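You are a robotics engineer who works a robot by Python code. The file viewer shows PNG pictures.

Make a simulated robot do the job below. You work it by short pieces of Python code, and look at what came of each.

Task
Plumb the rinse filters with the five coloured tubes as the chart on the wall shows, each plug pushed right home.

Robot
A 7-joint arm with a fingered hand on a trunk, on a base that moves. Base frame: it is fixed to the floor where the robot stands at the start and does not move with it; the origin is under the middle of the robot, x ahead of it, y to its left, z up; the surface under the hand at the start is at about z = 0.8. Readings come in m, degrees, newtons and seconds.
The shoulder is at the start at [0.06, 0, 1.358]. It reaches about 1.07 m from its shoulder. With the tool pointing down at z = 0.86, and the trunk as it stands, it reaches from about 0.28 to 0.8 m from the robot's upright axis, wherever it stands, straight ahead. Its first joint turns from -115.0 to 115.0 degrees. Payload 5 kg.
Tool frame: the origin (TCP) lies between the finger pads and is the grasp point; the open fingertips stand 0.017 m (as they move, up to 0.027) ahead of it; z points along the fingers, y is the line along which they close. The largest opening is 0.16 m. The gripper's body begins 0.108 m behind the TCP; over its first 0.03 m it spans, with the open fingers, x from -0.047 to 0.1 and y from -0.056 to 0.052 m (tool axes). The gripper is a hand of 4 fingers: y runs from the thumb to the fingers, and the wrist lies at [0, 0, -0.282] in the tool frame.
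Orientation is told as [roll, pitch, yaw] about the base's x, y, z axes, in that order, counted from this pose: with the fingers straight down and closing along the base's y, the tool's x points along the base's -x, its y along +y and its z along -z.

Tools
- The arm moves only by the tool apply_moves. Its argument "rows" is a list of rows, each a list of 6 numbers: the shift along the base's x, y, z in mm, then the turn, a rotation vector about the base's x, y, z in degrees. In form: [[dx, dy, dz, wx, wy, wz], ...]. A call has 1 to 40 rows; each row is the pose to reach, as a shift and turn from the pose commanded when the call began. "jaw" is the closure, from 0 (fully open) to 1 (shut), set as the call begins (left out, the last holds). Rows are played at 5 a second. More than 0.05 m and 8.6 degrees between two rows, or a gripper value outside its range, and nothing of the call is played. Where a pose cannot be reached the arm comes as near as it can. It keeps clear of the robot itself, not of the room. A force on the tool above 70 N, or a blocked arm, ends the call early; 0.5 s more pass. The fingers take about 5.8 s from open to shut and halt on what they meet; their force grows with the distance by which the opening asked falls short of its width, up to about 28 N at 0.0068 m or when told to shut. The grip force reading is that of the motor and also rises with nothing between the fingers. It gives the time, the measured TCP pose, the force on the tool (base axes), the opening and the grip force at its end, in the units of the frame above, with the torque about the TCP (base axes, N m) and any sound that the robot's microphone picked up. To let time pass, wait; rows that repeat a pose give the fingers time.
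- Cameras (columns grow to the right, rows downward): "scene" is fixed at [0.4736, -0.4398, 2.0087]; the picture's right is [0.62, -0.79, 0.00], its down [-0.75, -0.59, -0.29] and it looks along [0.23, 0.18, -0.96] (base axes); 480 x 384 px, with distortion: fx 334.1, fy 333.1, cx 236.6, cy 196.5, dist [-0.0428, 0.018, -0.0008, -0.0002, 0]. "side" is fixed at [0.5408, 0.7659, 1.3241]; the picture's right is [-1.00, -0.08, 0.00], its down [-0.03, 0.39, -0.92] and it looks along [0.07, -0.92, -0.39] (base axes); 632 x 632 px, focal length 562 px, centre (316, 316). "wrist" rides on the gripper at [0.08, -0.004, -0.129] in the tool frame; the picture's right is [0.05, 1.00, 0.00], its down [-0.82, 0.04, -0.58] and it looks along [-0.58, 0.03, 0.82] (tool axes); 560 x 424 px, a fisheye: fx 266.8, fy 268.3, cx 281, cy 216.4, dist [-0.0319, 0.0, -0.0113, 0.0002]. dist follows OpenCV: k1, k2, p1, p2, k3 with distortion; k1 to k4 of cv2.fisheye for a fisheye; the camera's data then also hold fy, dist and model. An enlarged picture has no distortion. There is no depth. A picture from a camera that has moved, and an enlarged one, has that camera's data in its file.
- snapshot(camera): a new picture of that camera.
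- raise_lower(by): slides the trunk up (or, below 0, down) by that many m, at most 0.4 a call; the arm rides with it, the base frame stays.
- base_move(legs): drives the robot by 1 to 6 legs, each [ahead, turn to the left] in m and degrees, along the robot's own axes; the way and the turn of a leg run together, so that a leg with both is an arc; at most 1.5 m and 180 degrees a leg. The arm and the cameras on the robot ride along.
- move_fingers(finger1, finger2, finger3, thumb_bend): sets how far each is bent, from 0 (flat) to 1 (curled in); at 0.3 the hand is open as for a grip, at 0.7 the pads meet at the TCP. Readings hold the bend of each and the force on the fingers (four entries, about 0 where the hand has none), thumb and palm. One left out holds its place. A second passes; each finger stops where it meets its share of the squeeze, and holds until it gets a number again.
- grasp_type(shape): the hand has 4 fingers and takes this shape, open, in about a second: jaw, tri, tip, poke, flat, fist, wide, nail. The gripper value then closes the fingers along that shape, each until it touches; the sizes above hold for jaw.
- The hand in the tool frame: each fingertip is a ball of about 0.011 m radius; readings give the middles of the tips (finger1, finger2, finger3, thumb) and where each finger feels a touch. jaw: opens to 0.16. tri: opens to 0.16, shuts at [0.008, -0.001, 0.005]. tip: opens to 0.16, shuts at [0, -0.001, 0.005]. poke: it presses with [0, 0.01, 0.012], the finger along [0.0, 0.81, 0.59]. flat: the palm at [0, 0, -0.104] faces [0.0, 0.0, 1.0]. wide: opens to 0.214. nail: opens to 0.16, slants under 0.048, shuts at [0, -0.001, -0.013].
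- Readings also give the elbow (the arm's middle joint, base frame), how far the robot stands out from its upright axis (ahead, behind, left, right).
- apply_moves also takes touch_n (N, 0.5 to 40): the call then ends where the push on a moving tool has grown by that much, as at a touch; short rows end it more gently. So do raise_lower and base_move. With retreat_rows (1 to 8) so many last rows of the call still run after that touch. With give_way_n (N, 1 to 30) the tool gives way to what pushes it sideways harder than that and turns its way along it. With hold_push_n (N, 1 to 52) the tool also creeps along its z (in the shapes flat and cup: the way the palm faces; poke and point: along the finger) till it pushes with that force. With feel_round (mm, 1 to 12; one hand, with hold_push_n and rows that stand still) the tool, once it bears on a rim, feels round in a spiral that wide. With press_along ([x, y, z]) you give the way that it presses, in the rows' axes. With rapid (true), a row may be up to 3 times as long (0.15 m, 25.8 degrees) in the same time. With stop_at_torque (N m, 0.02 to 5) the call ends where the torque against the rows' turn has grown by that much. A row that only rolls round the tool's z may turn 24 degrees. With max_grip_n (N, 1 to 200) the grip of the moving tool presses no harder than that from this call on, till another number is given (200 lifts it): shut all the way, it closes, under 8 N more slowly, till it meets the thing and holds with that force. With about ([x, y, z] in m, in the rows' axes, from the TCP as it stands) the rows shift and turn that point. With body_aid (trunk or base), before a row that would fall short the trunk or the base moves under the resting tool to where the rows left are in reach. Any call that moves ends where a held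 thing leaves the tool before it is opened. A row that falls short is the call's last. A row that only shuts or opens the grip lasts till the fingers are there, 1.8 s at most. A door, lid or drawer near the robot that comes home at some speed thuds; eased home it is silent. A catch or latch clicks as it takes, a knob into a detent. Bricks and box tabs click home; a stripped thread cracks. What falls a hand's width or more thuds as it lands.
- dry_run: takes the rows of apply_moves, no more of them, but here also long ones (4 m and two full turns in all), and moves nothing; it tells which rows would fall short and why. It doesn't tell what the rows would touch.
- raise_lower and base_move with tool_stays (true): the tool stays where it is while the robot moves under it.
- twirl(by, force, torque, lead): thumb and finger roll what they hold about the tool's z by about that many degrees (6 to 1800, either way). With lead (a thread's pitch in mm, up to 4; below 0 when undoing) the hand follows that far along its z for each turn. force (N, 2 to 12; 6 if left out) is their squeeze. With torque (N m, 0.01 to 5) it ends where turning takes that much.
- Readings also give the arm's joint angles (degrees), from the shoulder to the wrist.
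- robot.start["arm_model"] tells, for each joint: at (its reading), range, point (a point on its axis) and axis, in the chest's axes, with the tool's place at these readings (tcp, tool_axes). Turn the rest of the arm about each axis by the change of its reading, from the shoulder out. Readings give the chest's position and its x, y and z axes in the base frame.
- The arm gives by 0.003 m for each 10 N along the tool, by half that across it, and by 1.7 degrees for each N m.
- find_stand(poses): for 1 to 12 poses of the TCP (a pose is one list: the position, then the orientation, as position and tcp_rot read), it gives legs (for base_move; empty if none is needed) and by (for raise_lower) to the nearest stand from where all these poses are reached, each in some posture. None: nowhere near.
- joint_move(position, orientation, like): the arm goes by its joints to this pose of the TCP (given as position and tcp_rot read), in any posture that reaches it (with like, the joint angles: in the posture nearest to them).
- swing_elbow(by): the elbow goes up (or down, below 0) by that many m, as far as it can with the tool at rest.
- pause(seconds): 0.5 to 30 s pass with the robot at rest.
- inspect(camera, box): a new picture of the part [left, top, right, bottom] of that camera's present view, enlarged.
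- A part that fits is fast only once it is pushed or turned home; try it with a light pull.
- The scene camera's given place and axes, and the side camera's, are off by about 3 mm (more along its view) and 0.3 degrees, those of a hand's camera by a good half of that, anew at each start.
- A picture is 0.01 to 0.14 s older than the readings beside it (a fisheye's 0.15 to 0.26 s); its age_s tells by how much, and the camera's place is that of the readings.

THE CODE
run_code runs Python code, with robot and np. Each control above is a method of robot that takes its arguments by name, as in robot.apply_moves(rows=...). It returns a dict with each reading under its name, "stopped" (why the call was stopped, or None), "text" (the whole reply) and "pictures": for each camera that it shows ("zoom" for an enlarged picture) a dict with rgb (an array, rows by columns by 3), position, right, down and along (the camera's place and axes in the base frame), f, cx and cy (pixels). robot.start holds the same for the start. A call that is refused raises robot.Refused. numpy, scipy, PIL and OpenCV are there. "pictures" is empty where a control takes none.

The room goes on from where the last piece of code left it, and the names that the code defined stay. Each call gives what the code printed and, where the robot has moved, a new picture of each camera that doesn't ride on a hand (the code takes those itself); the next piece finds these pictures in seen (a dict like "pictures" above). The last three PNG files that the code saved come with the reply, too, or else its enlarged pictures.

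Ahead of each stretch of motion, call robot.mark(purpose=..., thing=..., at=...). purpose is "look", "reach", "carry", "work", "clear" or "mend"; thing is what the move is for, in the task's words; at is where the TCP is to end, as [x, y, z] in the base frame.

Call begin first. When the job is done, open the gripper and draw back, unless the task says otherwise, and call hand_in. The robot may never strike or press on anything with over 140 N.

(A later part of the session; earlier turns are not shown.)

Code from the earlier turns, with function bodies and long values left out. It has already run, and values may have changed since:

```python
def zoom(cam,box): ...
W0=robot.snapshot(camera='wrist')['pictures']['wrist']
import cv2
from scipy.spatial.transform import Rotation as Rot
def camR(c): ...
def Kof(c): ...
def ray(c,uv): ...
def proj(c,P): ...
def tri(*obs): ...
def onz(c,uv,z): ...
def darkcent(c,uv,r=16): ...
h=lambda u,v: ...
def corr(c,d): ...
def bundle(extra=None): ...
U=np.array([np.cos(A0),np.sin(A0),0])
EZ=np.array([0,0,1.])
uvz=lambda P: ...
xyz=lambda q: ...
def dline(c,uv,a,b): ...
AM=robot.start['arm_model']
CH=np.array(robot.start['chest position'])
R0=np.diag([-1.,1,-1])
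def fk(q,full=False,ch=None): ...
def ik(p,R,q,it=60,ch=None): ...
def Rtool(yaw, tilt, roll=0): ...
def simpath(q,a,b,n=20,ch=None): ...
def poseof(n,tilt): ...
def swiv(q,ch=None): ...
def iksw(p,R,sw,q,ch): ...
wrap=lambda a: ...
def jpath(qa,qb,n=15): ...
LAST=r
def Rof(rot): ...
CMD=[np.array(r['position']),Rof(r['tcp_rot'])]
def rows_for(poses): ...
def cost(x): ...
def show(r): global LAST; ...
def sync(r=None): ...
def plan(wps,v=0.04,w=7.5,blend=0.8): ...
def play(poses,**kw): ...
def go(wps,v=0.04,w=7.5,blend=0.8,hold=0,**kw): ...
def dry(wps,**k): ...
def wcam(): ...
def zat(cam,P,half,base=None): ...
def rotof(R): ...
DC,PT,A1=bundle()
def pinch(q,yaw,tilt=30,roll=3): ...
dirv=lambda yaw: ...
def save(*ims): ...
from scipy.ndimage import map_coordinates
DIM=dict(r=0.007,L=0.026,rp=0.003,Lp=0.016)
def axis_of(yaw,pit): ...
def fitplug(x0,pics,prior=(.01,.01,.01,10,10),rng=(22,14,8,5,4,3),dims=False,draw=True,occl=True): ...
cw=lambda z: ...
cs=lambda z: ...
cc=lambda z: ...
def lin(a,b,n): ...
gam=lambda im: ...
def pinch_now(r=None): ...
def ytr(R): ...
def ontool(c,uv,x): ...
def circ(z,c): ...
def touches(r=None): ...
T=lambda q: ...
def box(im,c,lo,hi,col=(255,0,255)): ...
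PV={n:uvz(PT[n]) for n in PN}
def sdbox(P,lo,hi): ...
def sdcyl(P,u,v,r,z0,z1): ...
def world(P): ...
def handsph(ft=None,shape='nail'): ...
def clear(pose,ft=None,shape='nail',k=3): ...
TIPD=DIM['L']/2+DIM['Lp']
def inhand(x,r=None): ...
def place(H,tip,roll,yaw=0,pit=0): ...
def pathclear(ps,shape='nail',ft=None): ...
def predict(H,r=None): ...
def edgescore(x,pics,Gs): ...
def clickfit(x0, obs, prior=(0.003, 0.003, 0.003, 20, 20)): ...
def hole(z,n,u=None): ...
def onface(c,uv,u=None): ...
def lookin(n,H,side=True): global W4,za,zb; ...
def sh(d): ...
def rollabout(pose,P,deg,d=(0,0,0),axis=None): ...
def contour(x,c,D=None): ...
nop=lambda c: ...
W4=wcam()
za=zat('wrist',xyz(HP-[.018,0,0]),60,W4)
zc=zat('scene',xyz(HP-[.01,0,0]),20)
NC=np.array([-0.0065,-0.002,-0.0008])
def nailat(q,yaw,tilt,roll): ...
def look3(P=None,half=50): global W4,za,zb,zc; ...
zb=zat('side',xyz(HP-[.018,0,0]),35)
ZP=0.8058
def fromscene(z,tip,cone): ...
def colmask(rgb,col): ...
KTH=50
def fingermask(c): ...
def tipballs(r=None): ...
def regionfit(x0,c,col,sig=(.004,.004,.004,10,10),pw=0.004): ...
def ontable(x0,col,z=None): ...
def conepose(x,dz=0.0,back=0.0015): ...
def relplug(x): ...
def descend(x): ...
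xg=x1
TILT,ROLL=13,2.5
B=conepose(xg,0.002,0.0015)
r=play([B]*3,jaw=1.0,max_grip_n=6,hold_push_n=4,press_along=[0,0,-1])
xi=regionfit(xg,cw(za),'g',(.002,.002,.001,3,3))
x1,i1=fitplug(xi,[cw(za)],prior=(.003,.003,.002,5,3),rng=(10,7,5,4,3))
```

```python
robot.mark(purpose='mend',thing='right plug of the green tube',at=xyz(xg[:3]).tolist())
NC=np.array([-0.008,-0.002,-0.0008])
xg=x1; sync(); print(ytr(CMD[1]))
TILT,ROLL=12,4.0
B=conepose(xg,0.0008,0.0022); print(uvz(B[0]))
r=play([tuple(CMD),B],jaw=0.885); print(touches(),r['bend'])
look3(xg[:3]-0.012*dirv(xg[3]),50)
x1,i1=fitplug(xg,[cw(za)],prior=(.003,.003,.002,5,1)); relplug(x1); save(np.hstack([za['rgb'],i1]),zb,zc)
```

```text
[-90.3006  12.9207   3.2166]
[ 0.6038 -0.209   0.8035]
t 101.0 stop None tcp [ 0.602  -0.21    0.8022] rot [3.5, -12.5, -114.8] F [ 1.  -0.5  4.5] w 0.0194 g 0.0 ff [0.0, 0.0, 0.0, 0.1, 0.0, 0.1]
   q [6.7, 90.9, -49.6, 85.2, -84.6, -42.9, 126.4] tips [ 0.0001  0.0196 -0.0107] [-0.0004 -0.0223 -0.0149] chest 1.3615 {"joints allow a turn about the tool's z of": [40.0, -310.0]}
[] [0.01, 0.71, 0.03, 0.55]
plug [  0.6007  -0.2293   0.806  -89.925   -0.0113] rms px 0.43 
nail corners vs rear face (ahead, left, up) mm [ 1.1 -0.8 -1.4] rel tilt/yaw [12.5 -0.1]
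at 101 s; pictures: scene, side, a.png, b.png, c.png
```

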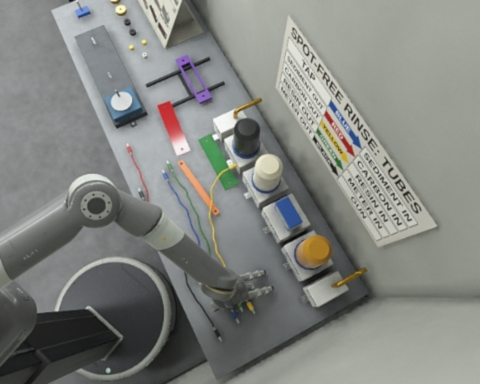

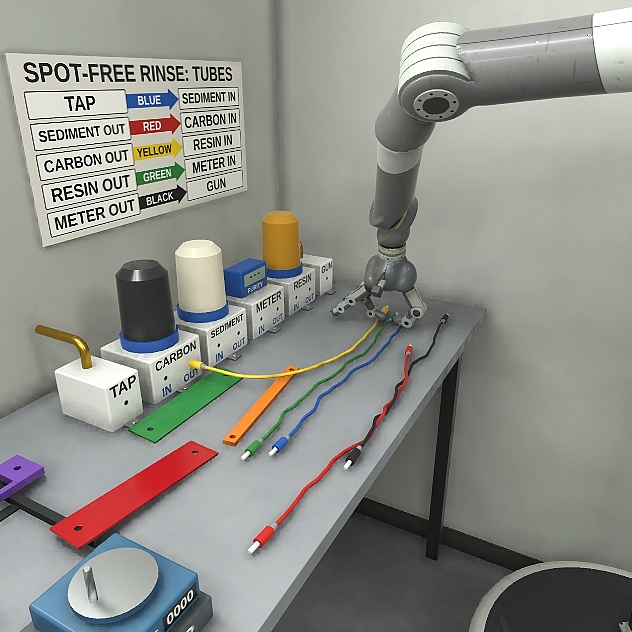

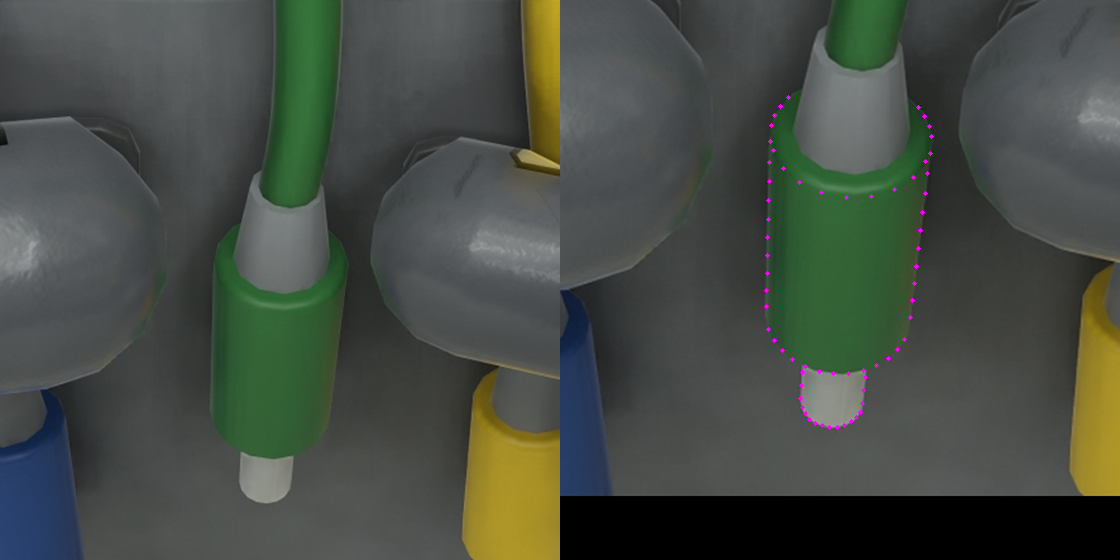

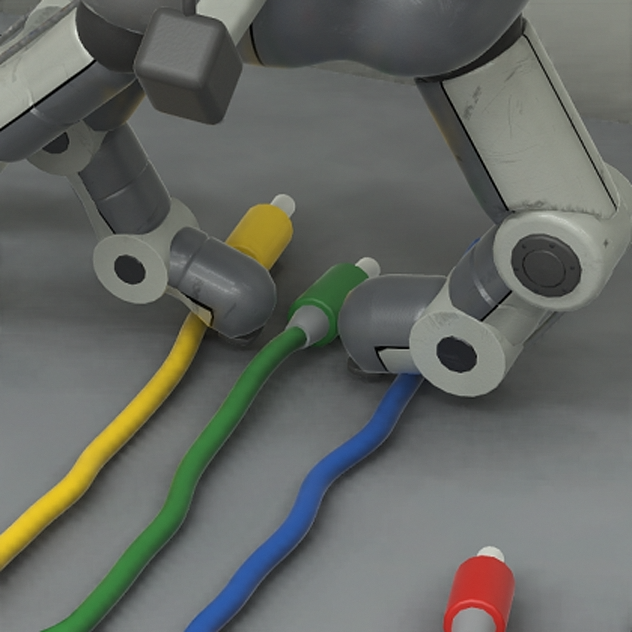

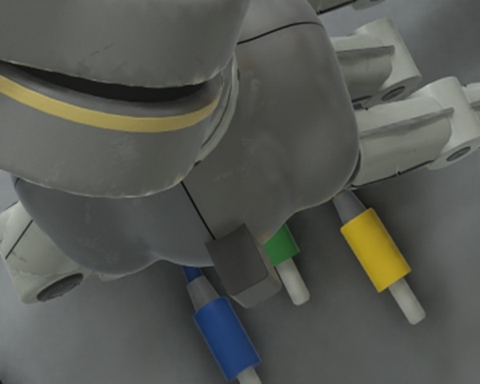

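```python
r=play([sh([0,0.003,0])])
r=play([tuple(CMD)],jaw=1.0,max_grip_n=10); print(touches(),r['bend'])
z0=zat('wrist',xyz(xg[:3]-0.012*dirv(xg[3])),50,W4)
sep=r['fingertips'][1][1]-r['fingertips'][3][1]; print('sep',sep)
def track(x0,col,pin=True,sig=(.002,.002,.002,8,12),half=50):
    look3(x0[:3],half); c=cw(za) if pin else nop(cw(za))
    xi=regionfit(x0,c,col,sig); x,i1=fitplug(xi,[c],prior=(.002,.002,.002,6,6),rng=(12,8,5,4,3)); relplug(x)
    print('pin tip',x[:3]+uvz(axis_of(x[3],x[4]))*TIPD); save(np.hstack([za['rgb'],i1]),zb,zc); return x
if 0.0235<sep<0.0268:
    robot.mark(purpose='carry',thing='green tube plug to RESIN OUT',at=(PT['Rout']-0.05*U).tolist())
    r=play([sh([0,0,0.006]),sh([0,0,0.014]),sh([0,0,0.019]),sh([0,0,0.02])]); print(touches(),r['bend'])
    x1=track(x1+[0,0,0.017,0,0],'g')
else: save(z0)
```

```text
t 102.0 stop None tcp [ 0.6032 -0.209   0.8031] rot [3.2, -12.0, -114.8] F [ 0.7 -3.3  7.5] w 0.0181 g 0.1 ff [0.0, 0.1, 0.0, 0.0, 0.0, 0.0]
   q [6.8, 90.8, -49.5, 85.2, -84.8, -43.3, 126.5] tips [ 0.0001  0.0196 -0.0107] [-0.0003 -0.0215 -0.0132] chest 1.3608 {"joints allow a turn about the tool's z of": [40.0, -310.0]}
t 103.5 stop None tcp [ 0.5999 -0.2084  0.8023] rot [3.1, -12.0, -114.8] F [-1.8 -2.8  6.2] w 0.0002 g 10.5 ff [0.1, 7.4, 0.0, 0.0, 8.0, 0.0]
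   q [6.8, 90.8, -49.4, 85.4, -84.7, -43.2, 126.3] tips [-0.0004  0.006  -0.0113] [ 0.0003 -0.0192 -0.0142] chest 1.3607 {'mean force': [-2.3, -2.19, 6.56], 'touch': [None, [-0.0057, -0.0021, -0.003], None, [-0.0063, -0.0097, -0.0026]], "joints allow a turn about the tool's z of": [40.0, -310.0]}
[None, array([ 0.5976, -0.2133,  0.8063]), None, array([ 0.59  , -0.214 ,  0.8056])] [0.06, 0.76, 0.08, 0.58]
sep 0.0252
t 104.7 stop None tcp [ 0.602  -0.2074  0.8186] rot [3.6, -12.0, -114.9] F [-0.2  0.1  0.6] w 0.0002 g 10.6 ff [0.0, 8.8, 0.1, 0.1, 9.2, 0.0]
   q [6.2, 88.7, -49.9, 87.3, -84.9, -43.7, 125.8] tips [-0.0004  0.006  -0.0113] [-0.0003 -0.0173 -0.0127] chest 1.3618 {'touch': [None, [-0.0057, -0.0015, -0.0014], None, [-0.0044, -0.0088, -0.0025]], "joints allow a turn about the tool's z of": [40.0, -310.0]}
[None, array([ 0.6004, -0.2127,  0.8211]), None, array([ 0.593 , -0.2112,  0.8214])] [0.25, 0.75, 0.19, 0.59]
region [  0.5963  -0.2334   0.8221 -85.6566   5.345 ] 0.53
plug [  0.5965  -0.2323   0.8231 -87.8768   4.8376] rms px 0.35 
nail corners vs rear face (ahead, left, up) mm [-4.3  4.  -0.7] rel tilt/yaw [7.3 2.3]
pin tip [ 0.5976 -0.261   0.8255]
at 105 s; pictures: scene, side, a.png, b.png, c.png
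```

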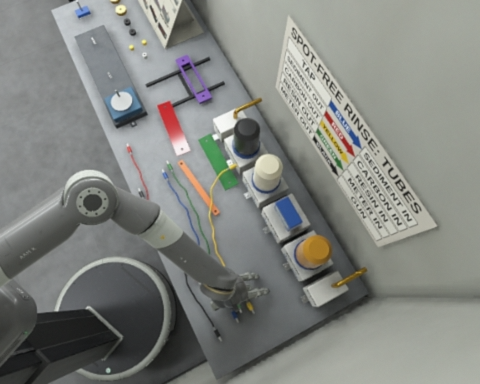

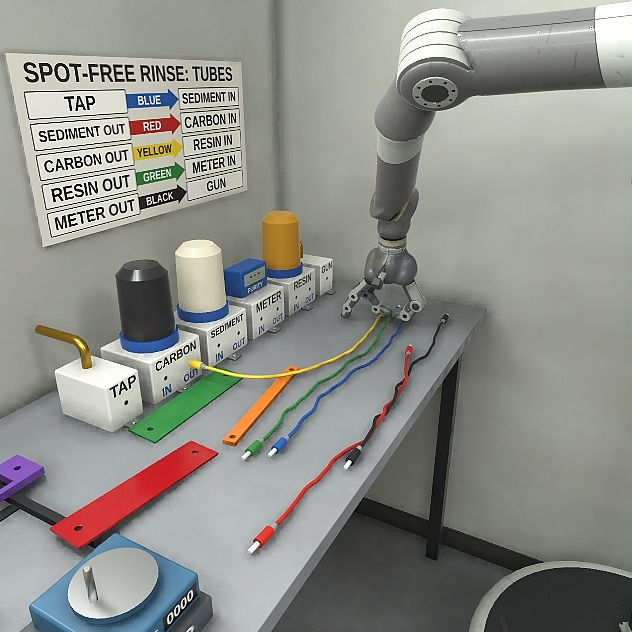

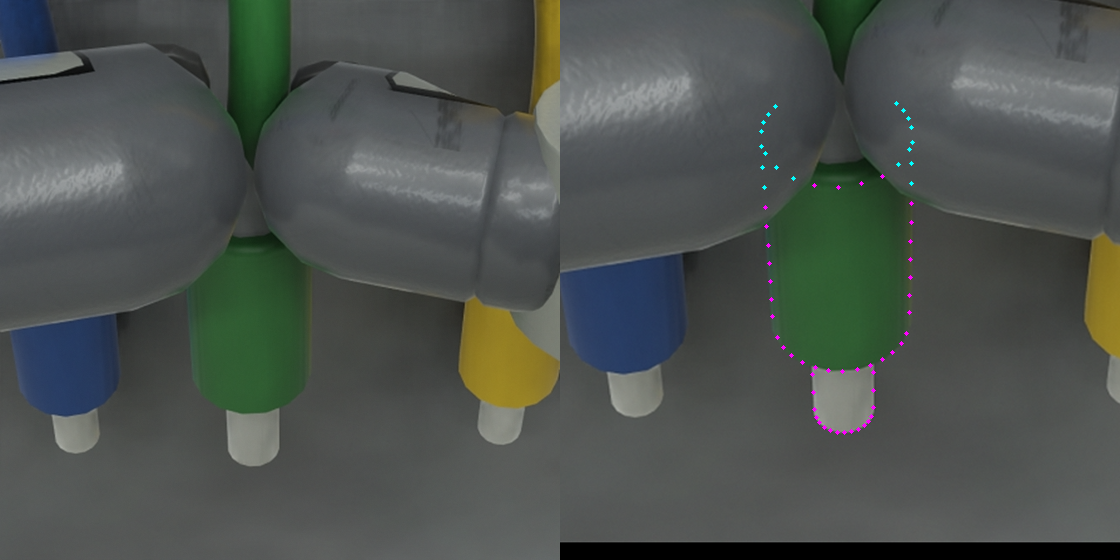

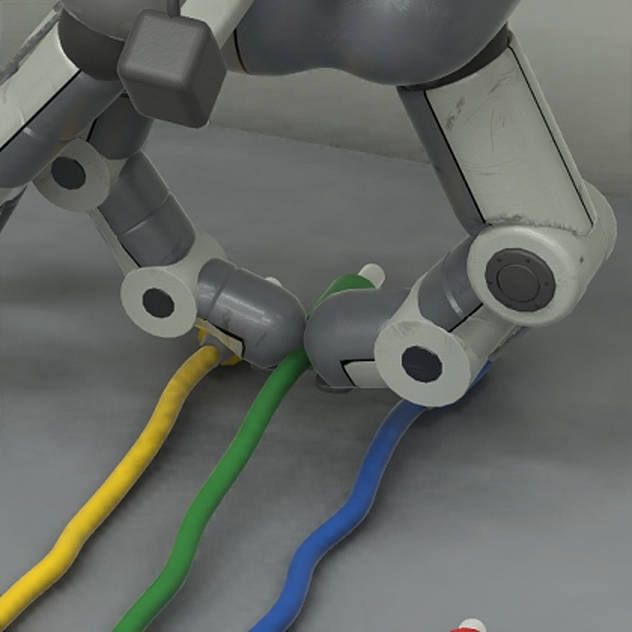

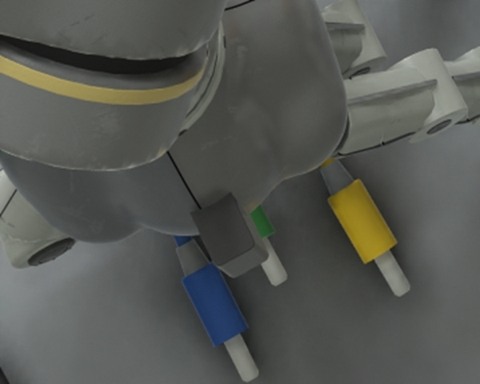

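```python
H=inhand(x1); print(H)
for d in(0,0.008,0.012): print(clear(place(H,PV['Rout']+[d,0,0],8,3)))
wp=[place(H,[0.66,-0.265,0.865],5,-60),place(H,[0.77,-0.245,0.862],7,-15),place(H,PV['Rout']-[0.010,0,0],8,2)]
ps=plan(wp,v=.02,w=6); print(pathclear(ps)); t=dry(wp); print(t)
def findhole(n,z=None,u=0.826):
    z=z or za; c=cw(z); g=cv2.GaussianBlur(z['rgb'].astype(np.float32)[...,[0,2]].mean(2),(0,0),1.0)
    th=np.linspace(0,2*np.pi,36,endpoint=False); best=None; P0=np.r_[u,PV[n][1:]]
    def ringv(C,rad):
        P=C[:,None]+rad*np.c_[0*th,np.cos(th),np.sin(th)][None]; uv=proj(c,xyz(P.reshape(-1,3))); return map_coordinates(g,[uv[:,1],uv[:,0]],order=1,mode='nearest').reshape(len(C),-1)
    for span,st in((.006,.0003),(.0004,.00005)):
        a=np.arange(-span,span+1e-9,st); C=P0+np.array([[0,i,j] for i in a for j in a])
        o,m,i_=ringv(C,.0049),ringv(C,.00405),ringv(C,.0035); sc=np.clip((o-i_)/(o+5),0,.5).mean(1)+np.clip((m-i_)/(o+5),0,.35).mean(1); P0=C[sc.argmax()]
    print('hole',P0,'score %.2f'%sc.max(),'px',proj(c,xyz(P0))); return P0
def track(x0,col,pin=True,sig=(.002,.002,.002,8,12),half=52,ahead=0.012):
    look3(x0[:3]+ahead*uvz(axis_of(x0[3],x0[4])),half); c=cw(za) if pin else nop(cw(za))
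    xi=regionfit(x0,c,col,sig); x,i1=fitplug(xi,[c],prior=(.002,.002,.002,6,6),rng=(16,10,6,4,3)); relplug(x)
    print('pin tip',x[:3]+uvz(axis_of(x[3],x[4]))*TIPD); save(np.hstack([za['rgb'],i1]),zb,zc); return x
if t.startswith('every'):
    r=play(ps+[ps[-1]]); print(touches())
    x1=track(predict(H),'g',sig=(.003,.003,.004,8,12)); HP=findhole('Rout')
```

```text
(array([-0.0539, -0.0041,  0.0042]), array([-0.9911,  0.0401,  0.1272]))
[('f3-block', 12.8), ('fin-can', 25.4), ('f3-can', 27.6)]
[('f3-block', 4.8), ('fin-can', 19.1), ('f3-can', 20.1)]
[('f3-block', 0.8), ('fin-can', 16.1), ('f3-can', 16.4)]
(21.2, 'f3-block')
every row is in reach

t 108.8 stop None tcp [ 0.7613 -0.2301  0.8329] rot [7.4, -7.3, -25.5] F [ 0.1  0.9 -0.6] w 0.0002 g 10.3 ff [0.0, 6.2, 0.0, 0.0, 5.5, 0.0]
   q [34.6, 99.0, -50.2, 31.9, -89.2, -72.1, 67.5] tips [-0.0004  0.006  -0.0113] [-0.0006 -0.0172 -0.0134] chest 1.3607 {'touch': [None, [-0.0035, -0.0027, -0.0034], None, [-0.0026, -0.0079, -0.0059]], "joints allow a turn about the tool's z of": [100.0, -240.0]}
[None, array([ 0.7643, -0.2333,  0.8363]), None, array([ 0.7631, -0.2387,  0.838 ])]
region [ 0.7902 -0.2381  0.834  -2.3981 15.3187] 0.49
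plug [ 0.7887 -0.2376  0.8354 -4.5982 14.6653] rms px 0.61 
nail corners vs rear face (ahead, left, up) mm [-6.7  3.7  4.2] rel tilt/yaw [-7.7 -2.3]
pin tip [ 0.8166 -0.2398  0.8427]
hole [ 0.826  -0.2314  0.8386] score 0.85 px [314.9703 417.3609]
at 109 s; pictures: scene, side, a.png, b.png, c.png
```

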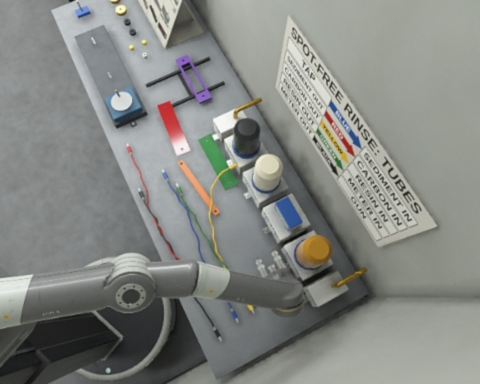

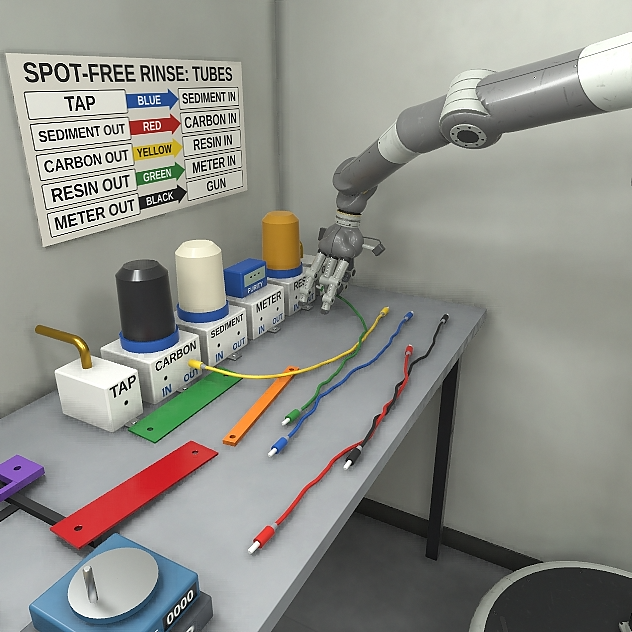

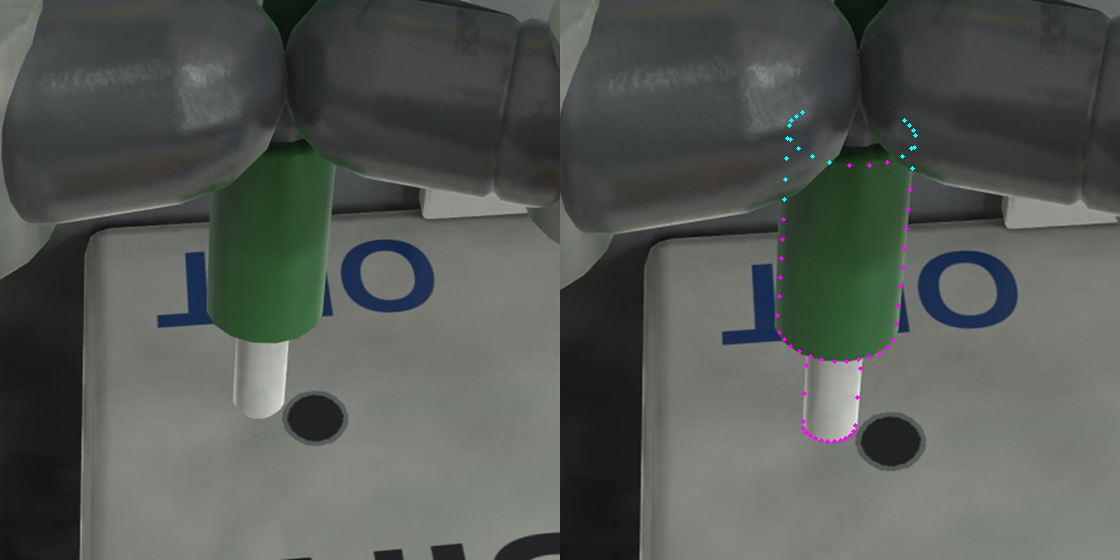

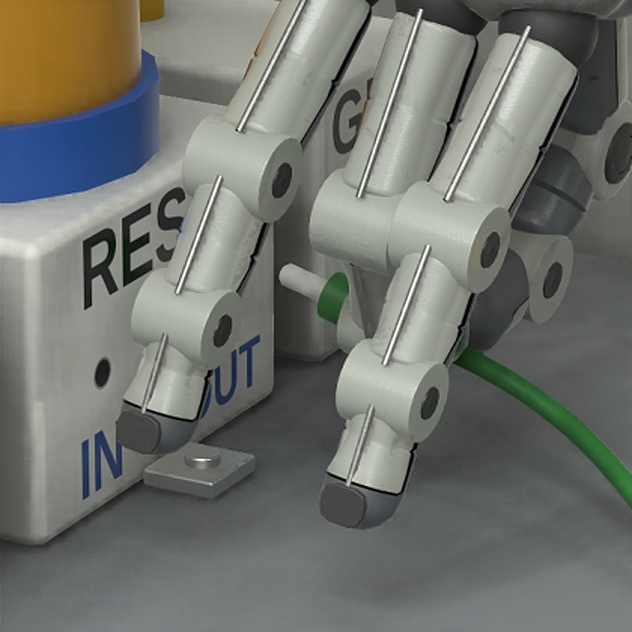

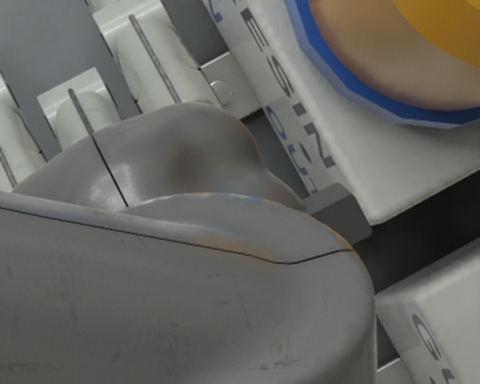

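```python
def sideal(z,n,HP):
    c=cs(z); c['position']=c['position']+xyz(HP-PV[n]); return c
za0=za; zb0=zb
x2=clickfit(x1,[(cw(za),'front',(265,343)),(cw(za),'tip',(259,418)),(cw(za),'rear',(272,157)),(sideal(zb,'Rout',HP),TIPD-.0007,(286,275)),(sideal(zb,'Rout',HP),.0128,(334,295))],prior=(.002,.002,.002,5,5)); print(x2,x2[:3]+uvz(axis_of(x2[3],x2[4]))*TIPD)
x3=track(x1,'g',sig=(.001,.001,.001,3,3)); print(findhole('Rout'))
for n in ['gun','Rin','Mout']:
    z=zat('wrist',PT[n],47,W4); findhole(n,z); print(PV[n])
```

```text
[ 0.7836 -0.2383  0.8394 -2.8156 12.5814] [ 0.8117 -0.2396  0.8457]
region [ 0.7888 -0.2382  0.8351 -3.2802 15.4654] 0.5
plug [ 0.7872 -0.2378  0.8366 -4.2858 14.1439] rms px 0.56 
nail corners vs rear face (ahead, left, up) mm [-5.5  4.1  2.5] rel tilt/yaw [-7.2 -2. ]
pin tip [ 0.8151 -0.2399  0.8436]
hole [ 0.826  -0.2314  0.8386] score 0.85 px [342.7302 376.9915]
[ 0.826  -0.2314  0.8386]
hole [ 0.826  -0.3227  0.8446] score 0.09 px [335.5221 273.5952]
[ 0.8267 -0.3257  0.8382]
hole [ 0.826  -0.1649  0.8386] score 0.61 px [274.3712 253.8432]
[ 0.8268 -0.167   0.8382]
hole [ 0.826  -0.089   0.8318] score 0.13 px [188.3951 226.4859]
[ 0.8269 -0.0827  0.8382]
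at 109 s; pictures: a.png, b.png, c.png
```

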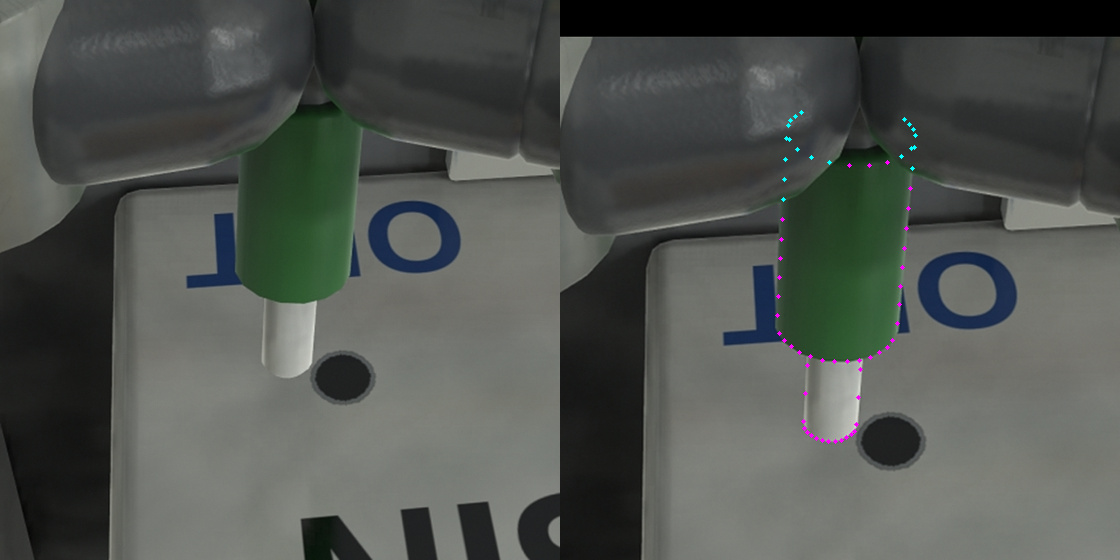

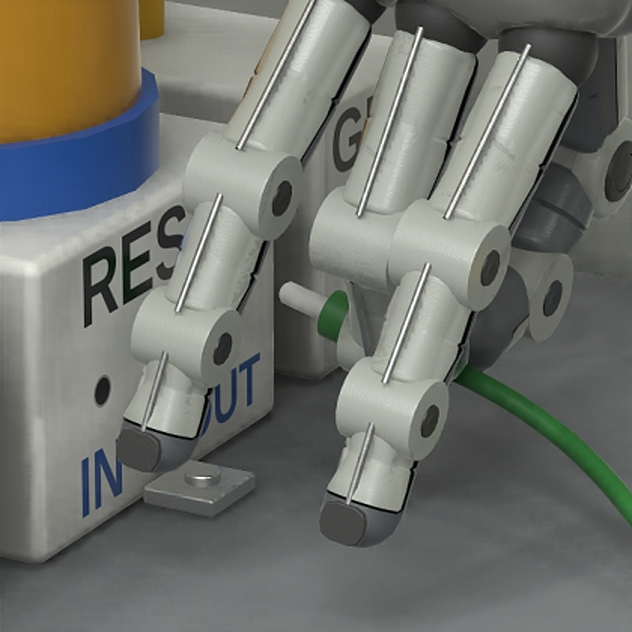

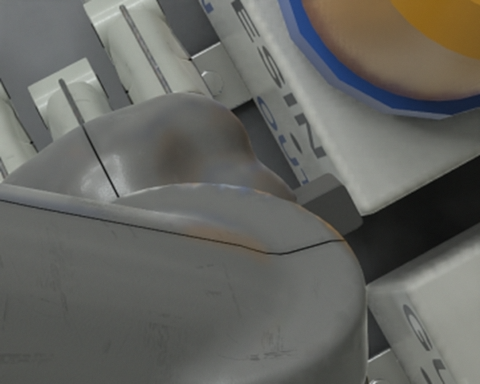

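```python
tipof=lambda x:x[:3]+uvz(axis_of(x[3],x[4]))*TIPD
def tipto(x,target,dyaw=0,dtilt=0):
    sync(); t=tipof(x); P=rollabout(CMD,t,-dtilt,axis=CMD[1][:,1]); return rollabout(P,t,dyaw,np.array(target)-t,axis=EZ)
H=inhand(x2)
B=tipto(x2,HP-[0.0035,0,0],5); print(clear(B))
r=play(lin(CMD,B,4)+[B]); x0=predict(H); print(x0,tipof(x0))
look3(tipof(x0)-[0.008,0,0],52); zb=zat('side',xyz(tipof(x0)),18)
HP=findhole('Rout')
def marks(z,c,x):
    im=np.ascontiguousarray(z['rgb']).copy()
    for p in proj(c,contour(x,c)[0]): cv2.circle(im,(int(round(p[0])),int(round(p[1]))),1,(255,0,255),-1)
    p=proj(c,xyz(HP)); cv2.drawMarker(im,(int(round(p[0])),int(round(p[1]))),(255,0,0),cv2.MARKER_CROSS,9)
    return im
save(marks(za,cw(za),x0),marks(zb,sideal(zb,'Rout',HP),x0),zc)
```

```text
[('f1-table', 17.9), ('f3-block', 19.4), ('fin-can', 21.9)]
t 110.3 stop None tcp [ 0.7702 -0.2246  0.8256] rot [7.2, -7.3, -20.2] F [ 1.  -0.5  0.1] w 0.0002 g 9.6 ff [0.1, 6.2, 0.0, 0.0, 5.2, 0.0]
   q [41.5, 106.2, -58.8, 12.3, -84.5, -77.8, 74.6] tips [-0.0004  0.006  -0.0113] [-0.0006 -0.0172 -0.0134] chest 1.364 {'touch': [None, [-0.0038, -0.0022, -0.0039], None, [-0.0029, -0.0079, -0.0072]], "joints allow a turn about the tool's z of": [0.0, 0.0]}
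[ 0.7932 -0.2307  0.8321  2.5032 12.5868] [ 0.8213 -0.2295  0.8384]
hole [ 0.826  -0.2305  0.8387] score 0.61 px [273.715  320.3843]
at 110 s; pictures: scene, side, a.png, b.png, c.png
```

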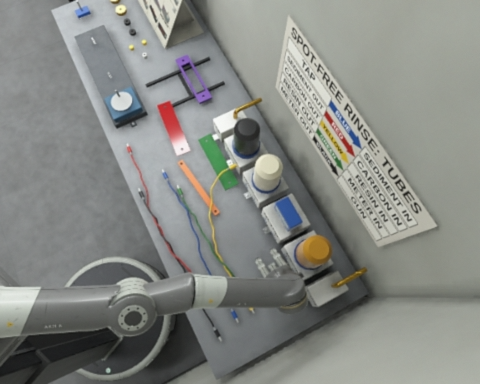

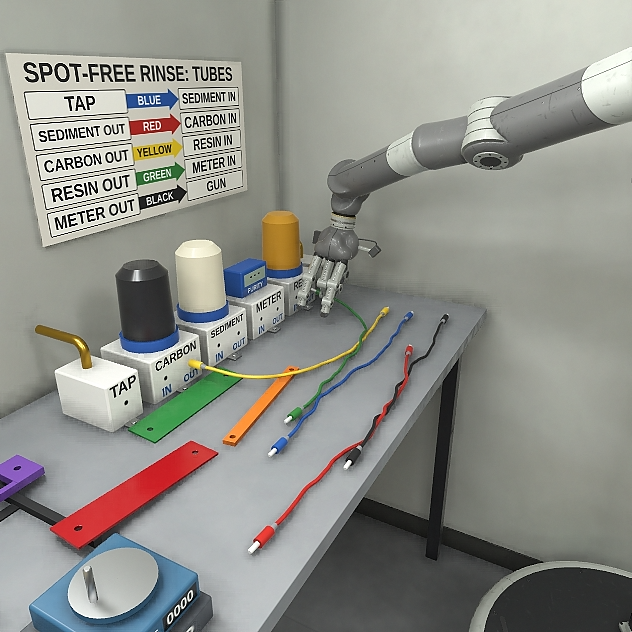

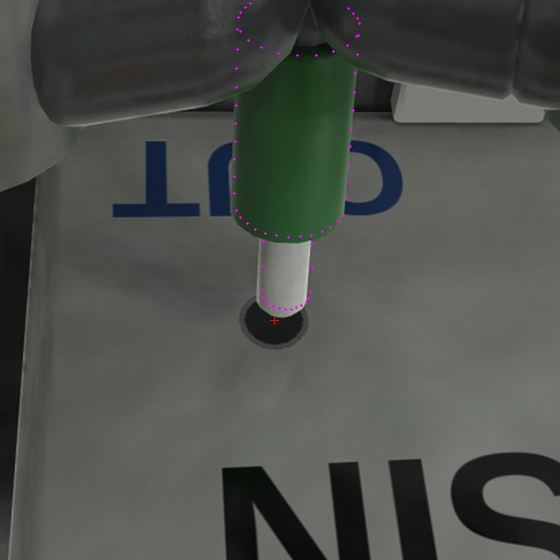

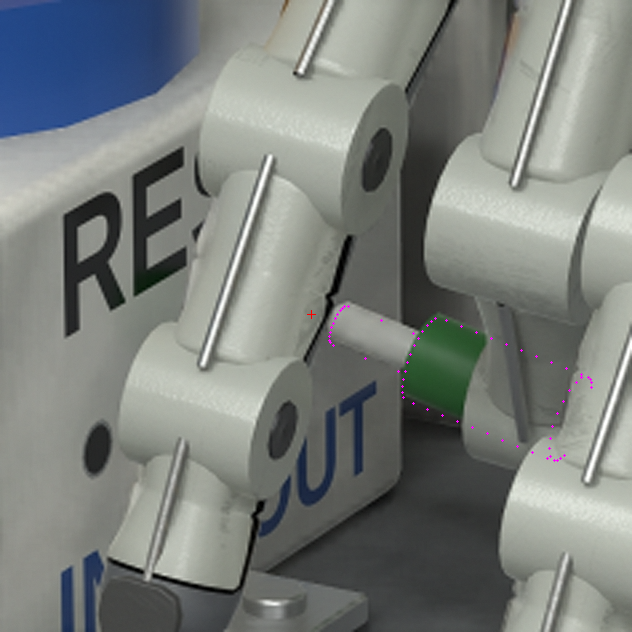

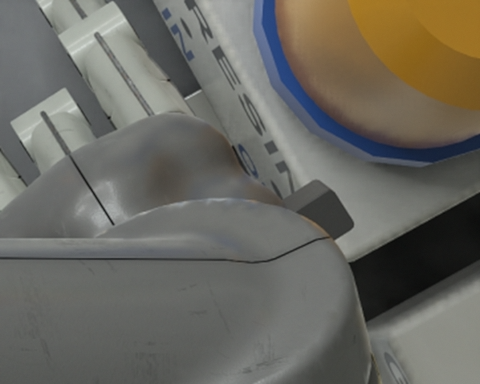

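```python
r=show(robot.raise_lower(by=-0.15,tool_stays=True)); sync()
x0=predict(H); print(x0,tipof(x0))
look3(tipof(x0)-[0.008,0,0],52); zb=zat('side',xyz(tipof(x0)),18)
HP=findhole('Rout')
save(marks(za,cw(za),x0),marks(zb,sideal(zb,'Rout',HP),x0),zc)
```

```text
t 110.8 stop None tcp [ 0.7682 -0.2257  0.8249] rot [7.3, -7.3, -20.2] F [-0.  -0.4 -0.3] w 0.0002 g 9.7 ff [0.1, 6.2, 0.1, 0.0, 5.2, 0.0]
   q [41.5, 106.2, -58.7, 12.3, -84.5, -77.9, 74.6] tips [-0.0004  0.006  -0.0113] [-0.0006 -0.0172 -0.0134] chest 1.364 {'touch': [None, [-0.004, -0.002, -0.0035], None, [-0.0029, -0.0084, -0.0072]], 'out of reach, approached as far as the arm can': 'row 1'}
[ 0.7911 -0.2317  0.8314  2.4938 12.5841] [ 0.8193 -0.2305  0.8377]
hole [ 0.826  -0.2307  0.8383] score 0.60 px [280.6037 334.5216]
at 111 s; pictures: scene, side, a.png, b.png, c.png
```

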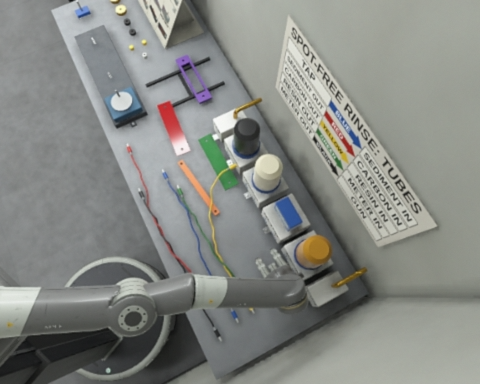

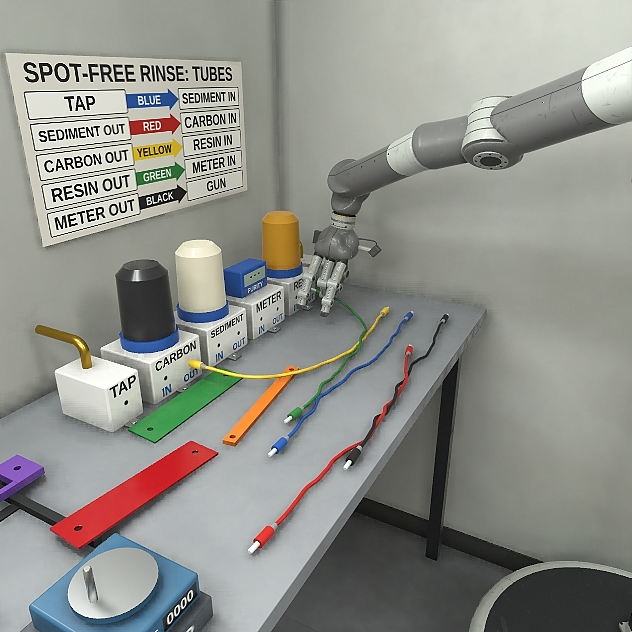

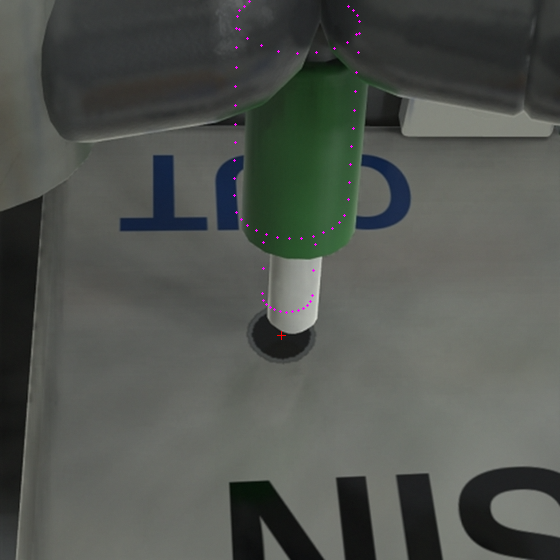

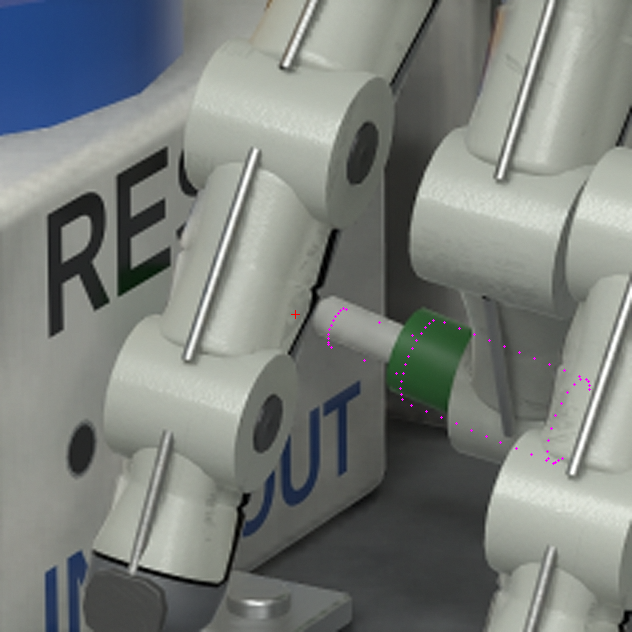

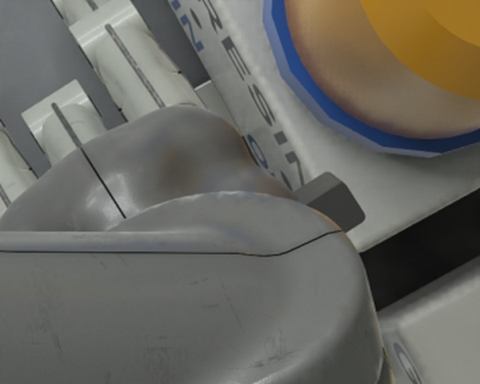

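```python
Rs0=np.array(AM['tool_axes']).T; Us,_,Vs=np.linalg.svd(Rs0); Rs0=Us@Vs
CAMT=Rs0.T@(W0['position']-(np.array(AM['tcp'])+CH)); CAMR=camR(W0)@Rs0
def wcam():
    c=robot.snapshot(camera='wrist')['pictures']['wrist']; R=camR(c).T@CAMR; p=c['position']-R@CAMT
    if np.linalg.norm(p-LAST['position'])>0.004: print('pose differs',uvz(p-LAST['position']))
    LAST['position']=p; LAST['tcp_rot']=Rot.from_matrix(R@R0.T).as_euler('xyz',degrees=True); return c
def sync(r=None):
    wcam(); CMD[0]=np.array(LAST['position']); CMD[1]=Rof(LAST['tcp_rot'])
print(uvz(LAST['position'])); sync(); print(uvz(CMD[0]),ytr(CMD[1]))
x2=clickfit(x0,[(cw(za),'front',(297,259)),(cw(za),'tip',(292,334)),(cw(za),'rear',(306,73)),(sideal(zb,'Rout',HP),TIPD-.0007,(325,315)),(sideal(zb,'Rout',HP),.0128,(413,349))],prior=(.002,.002,.002,5,5)); print(x2,tipof(x2)); relplug(x2); H=inhand(x2)
ncnow=lambda:uvz(CMD[0]+CMD[1]@NC)
B=rollabout(CMD,ncnow(),-4,[-0.003,0,0],axis=CMD[1][:,1]); print(ytr(B[1]))
r=play(lin(CMD,B,2))
r=show(robot.raise_lower(by=-0.15,tool_stays=True)); sync()
x0=predict(H); print(x0,tipof(x0))
look3(tipof(x0)-[0.012,0,0],52); zb=zat('side',xyz(tipof(x0)),18)
HP=findhole('Rout')
save(marks(za,cw(za),x0),marks(zb,sideal(zb,'Rout',HP),x0),zc)
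```

```text
[ 0.7682 -0.2257  0.8249]
[ 0.7708 -0.225   0.8272] [4.8584 7.4909 7.2116]
[ 0.7925 -0.2307  0.8333  2.1311 13.1824] [ 0.8206 -0.2297  0.8399]
nail corners vs rear face (ahead, left, up) mm [-1.4  4.7 -1.4] rel tilt/yaw [-5.9 -1. ]
[ 4.8584 11.4909  7.2116]
t 111.7 stop None tcp [ 0.7679 -0.2237  0.8273] rot [7.6, -11.5, -20.9] F [ 0.1 -0.4 -0.6] w 0.0002 g 10.1 ff [0.0, 6.2, 0.1, 0.1, 5.0, 0.1]
   q [32.4, 99.8, -53.9, 36.1, -80.1, -69.9, 56.5] tips [-0.0002  0.0051 -0.0103] [-0.0006 -0.0172 -0.0134] chest 1.3639 {'touch': [None, [-0.0042, -0.0016, -0.0041], None, [-0.0026, -0.0078, -0.0071]], "joints allow a turn about the tool's z of": [110.0, -230.0]}
t 114.3 stop None tcp [ 0.7662 -0.225   0.8272] rot [7.5, -11.4, -20.9] F [ 0.4  0.4 -0.2] w 0.0002 g 10.2 ff [0.0, 6.0, 0.0, 0.0, 4.9, 0.0]
   q [25.3, 82.9, -55.1, 54.8, -80.9, -78.4, 54.5] tips [ 0.0001  0.0063 -0.0114] [-0.0006 -0.0172 -0.0134] chest 1.2121 {'touch': [None, [-0.0033, -0.0018, -0.0037], None, [-0.0025, -0.008, -0.0065]]}
[ 0.788  -0.2312  0.836   1.4628 17.0131] [ 0.8156 -0.2305  0.8445]
hole [ 0.826  -0.2305  0.8375] score 0.48 px [271.3861 311.0855]
at 114 s; pictures: scene, side, a.png, b.png, c.png
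```

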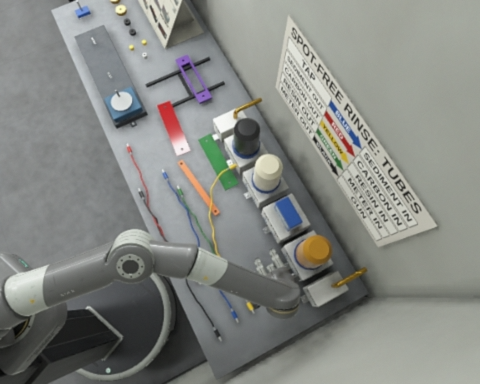

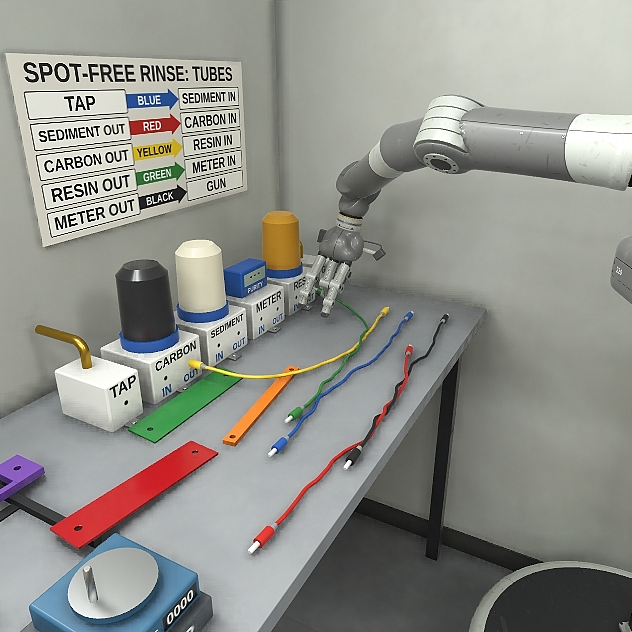

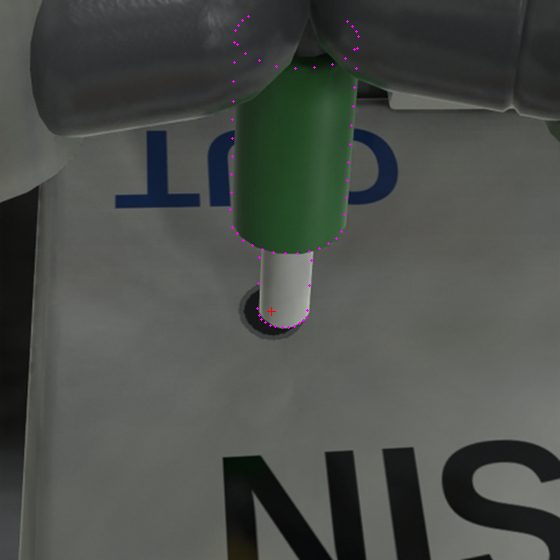

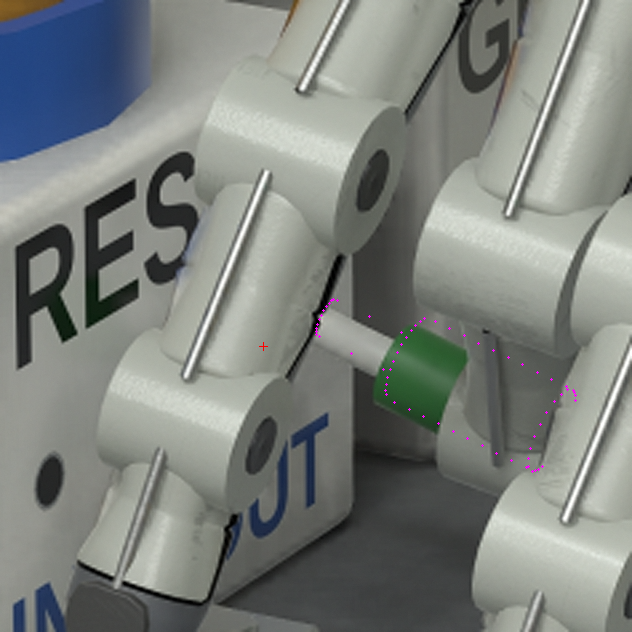

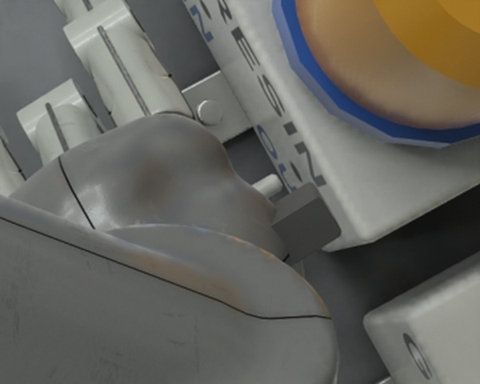

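```python
x2=clickfit(x0,[(cw(za),'front',(288,254)),(cw(za),'tip',(284,328)),(cw(za),'rear',(297,70)),(sideal(zb,'Rout',HP),TIPD-.001,(326,328)),(sideal(zb,'Rout',HP),.0128,(401,366))],prior=(.003,.003,.003,5,5)); print(x2,tipof(x2)); relplug(x2); H=inhand(x2)
B=tipto(x2,HP-[0.003,0,0],0,-6.5); print(ytr(B[1]),clear(B),clear((B[0]+xyz([.009,0,.009]),B[1])))
r=play(lin(CMD,B,3)+[B]); wcam(); x0=predict(H); print(x0,tipof(x0))
def check(n,H):
    global zb,HP,x0
    wcam(); x0=predict(H); look3(tipof(x0)-[0.012,0,0],52); zb=zat('side',xyz(tipof(x0)),18); HP=findhole(n); print('pred',x0,'tip-hole',tipof(x0)-HP)
    save(marks(za,cw(za),x0),marks(zb,sideal(zb,n,HP),x0),zc)
check('Rout',H)
```

```text
[ 0.7887 -0.2307  0.8354  1.5098 16.1315] [ 0.8164 -0.23    0.8434]
nail corners vs rear face (ahead, left, up) mm [-2.   4.3 -0.8] rel tilt/yaw [-5.  -1.1]
[4.7364 4.8586 7.2325] [('fin-can', 16.3), ('f3-block', 18.0), ('f1-table', 21.2)] [('fin-can', 9.0), ('f3-block', 9.0), ('f3-can', 21.9)]
t 115.2 stop None tcp [ 0.7719 -0.2262  0.8282] rot [7.5, -4.8, -20.1] F [ 0.2 -0.2 -0.6] w 0.0002 g 10.4 ff [0.0, 5.8, 0.0, 0.1, 4.9, 0.0]
   q [30.2, 86.8, -55.3, 39.8, -85.5, -86.8, 68.3] tips [ 0.0001  0.0063 -0.0114] [-0.0006 -0.0172 -0.0134] chest 1.2134 {'touch': [None, [-0.0033, -0.0021, -0.0034], None, [-0.0027, -0.0077, -0.0054]], "joints allow a turn about the tool's z of": [100.0, -240.0]}
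[ 0.7951 -0.2329  0.8328  2.408   9.8096] [ 0.8235 -0.2317  0.8377]
hole [ 0.826  -0.2329  0.8373] score 0.57 px [267.8743 333.4323]
pred [ 0.7951 -0.2329  0.8328  2.408   9.8096] tip-hole [-0.0025  0.0012  0.0004]
at 115 s; pictures: scene, side, a.png, b.png, c.png
```

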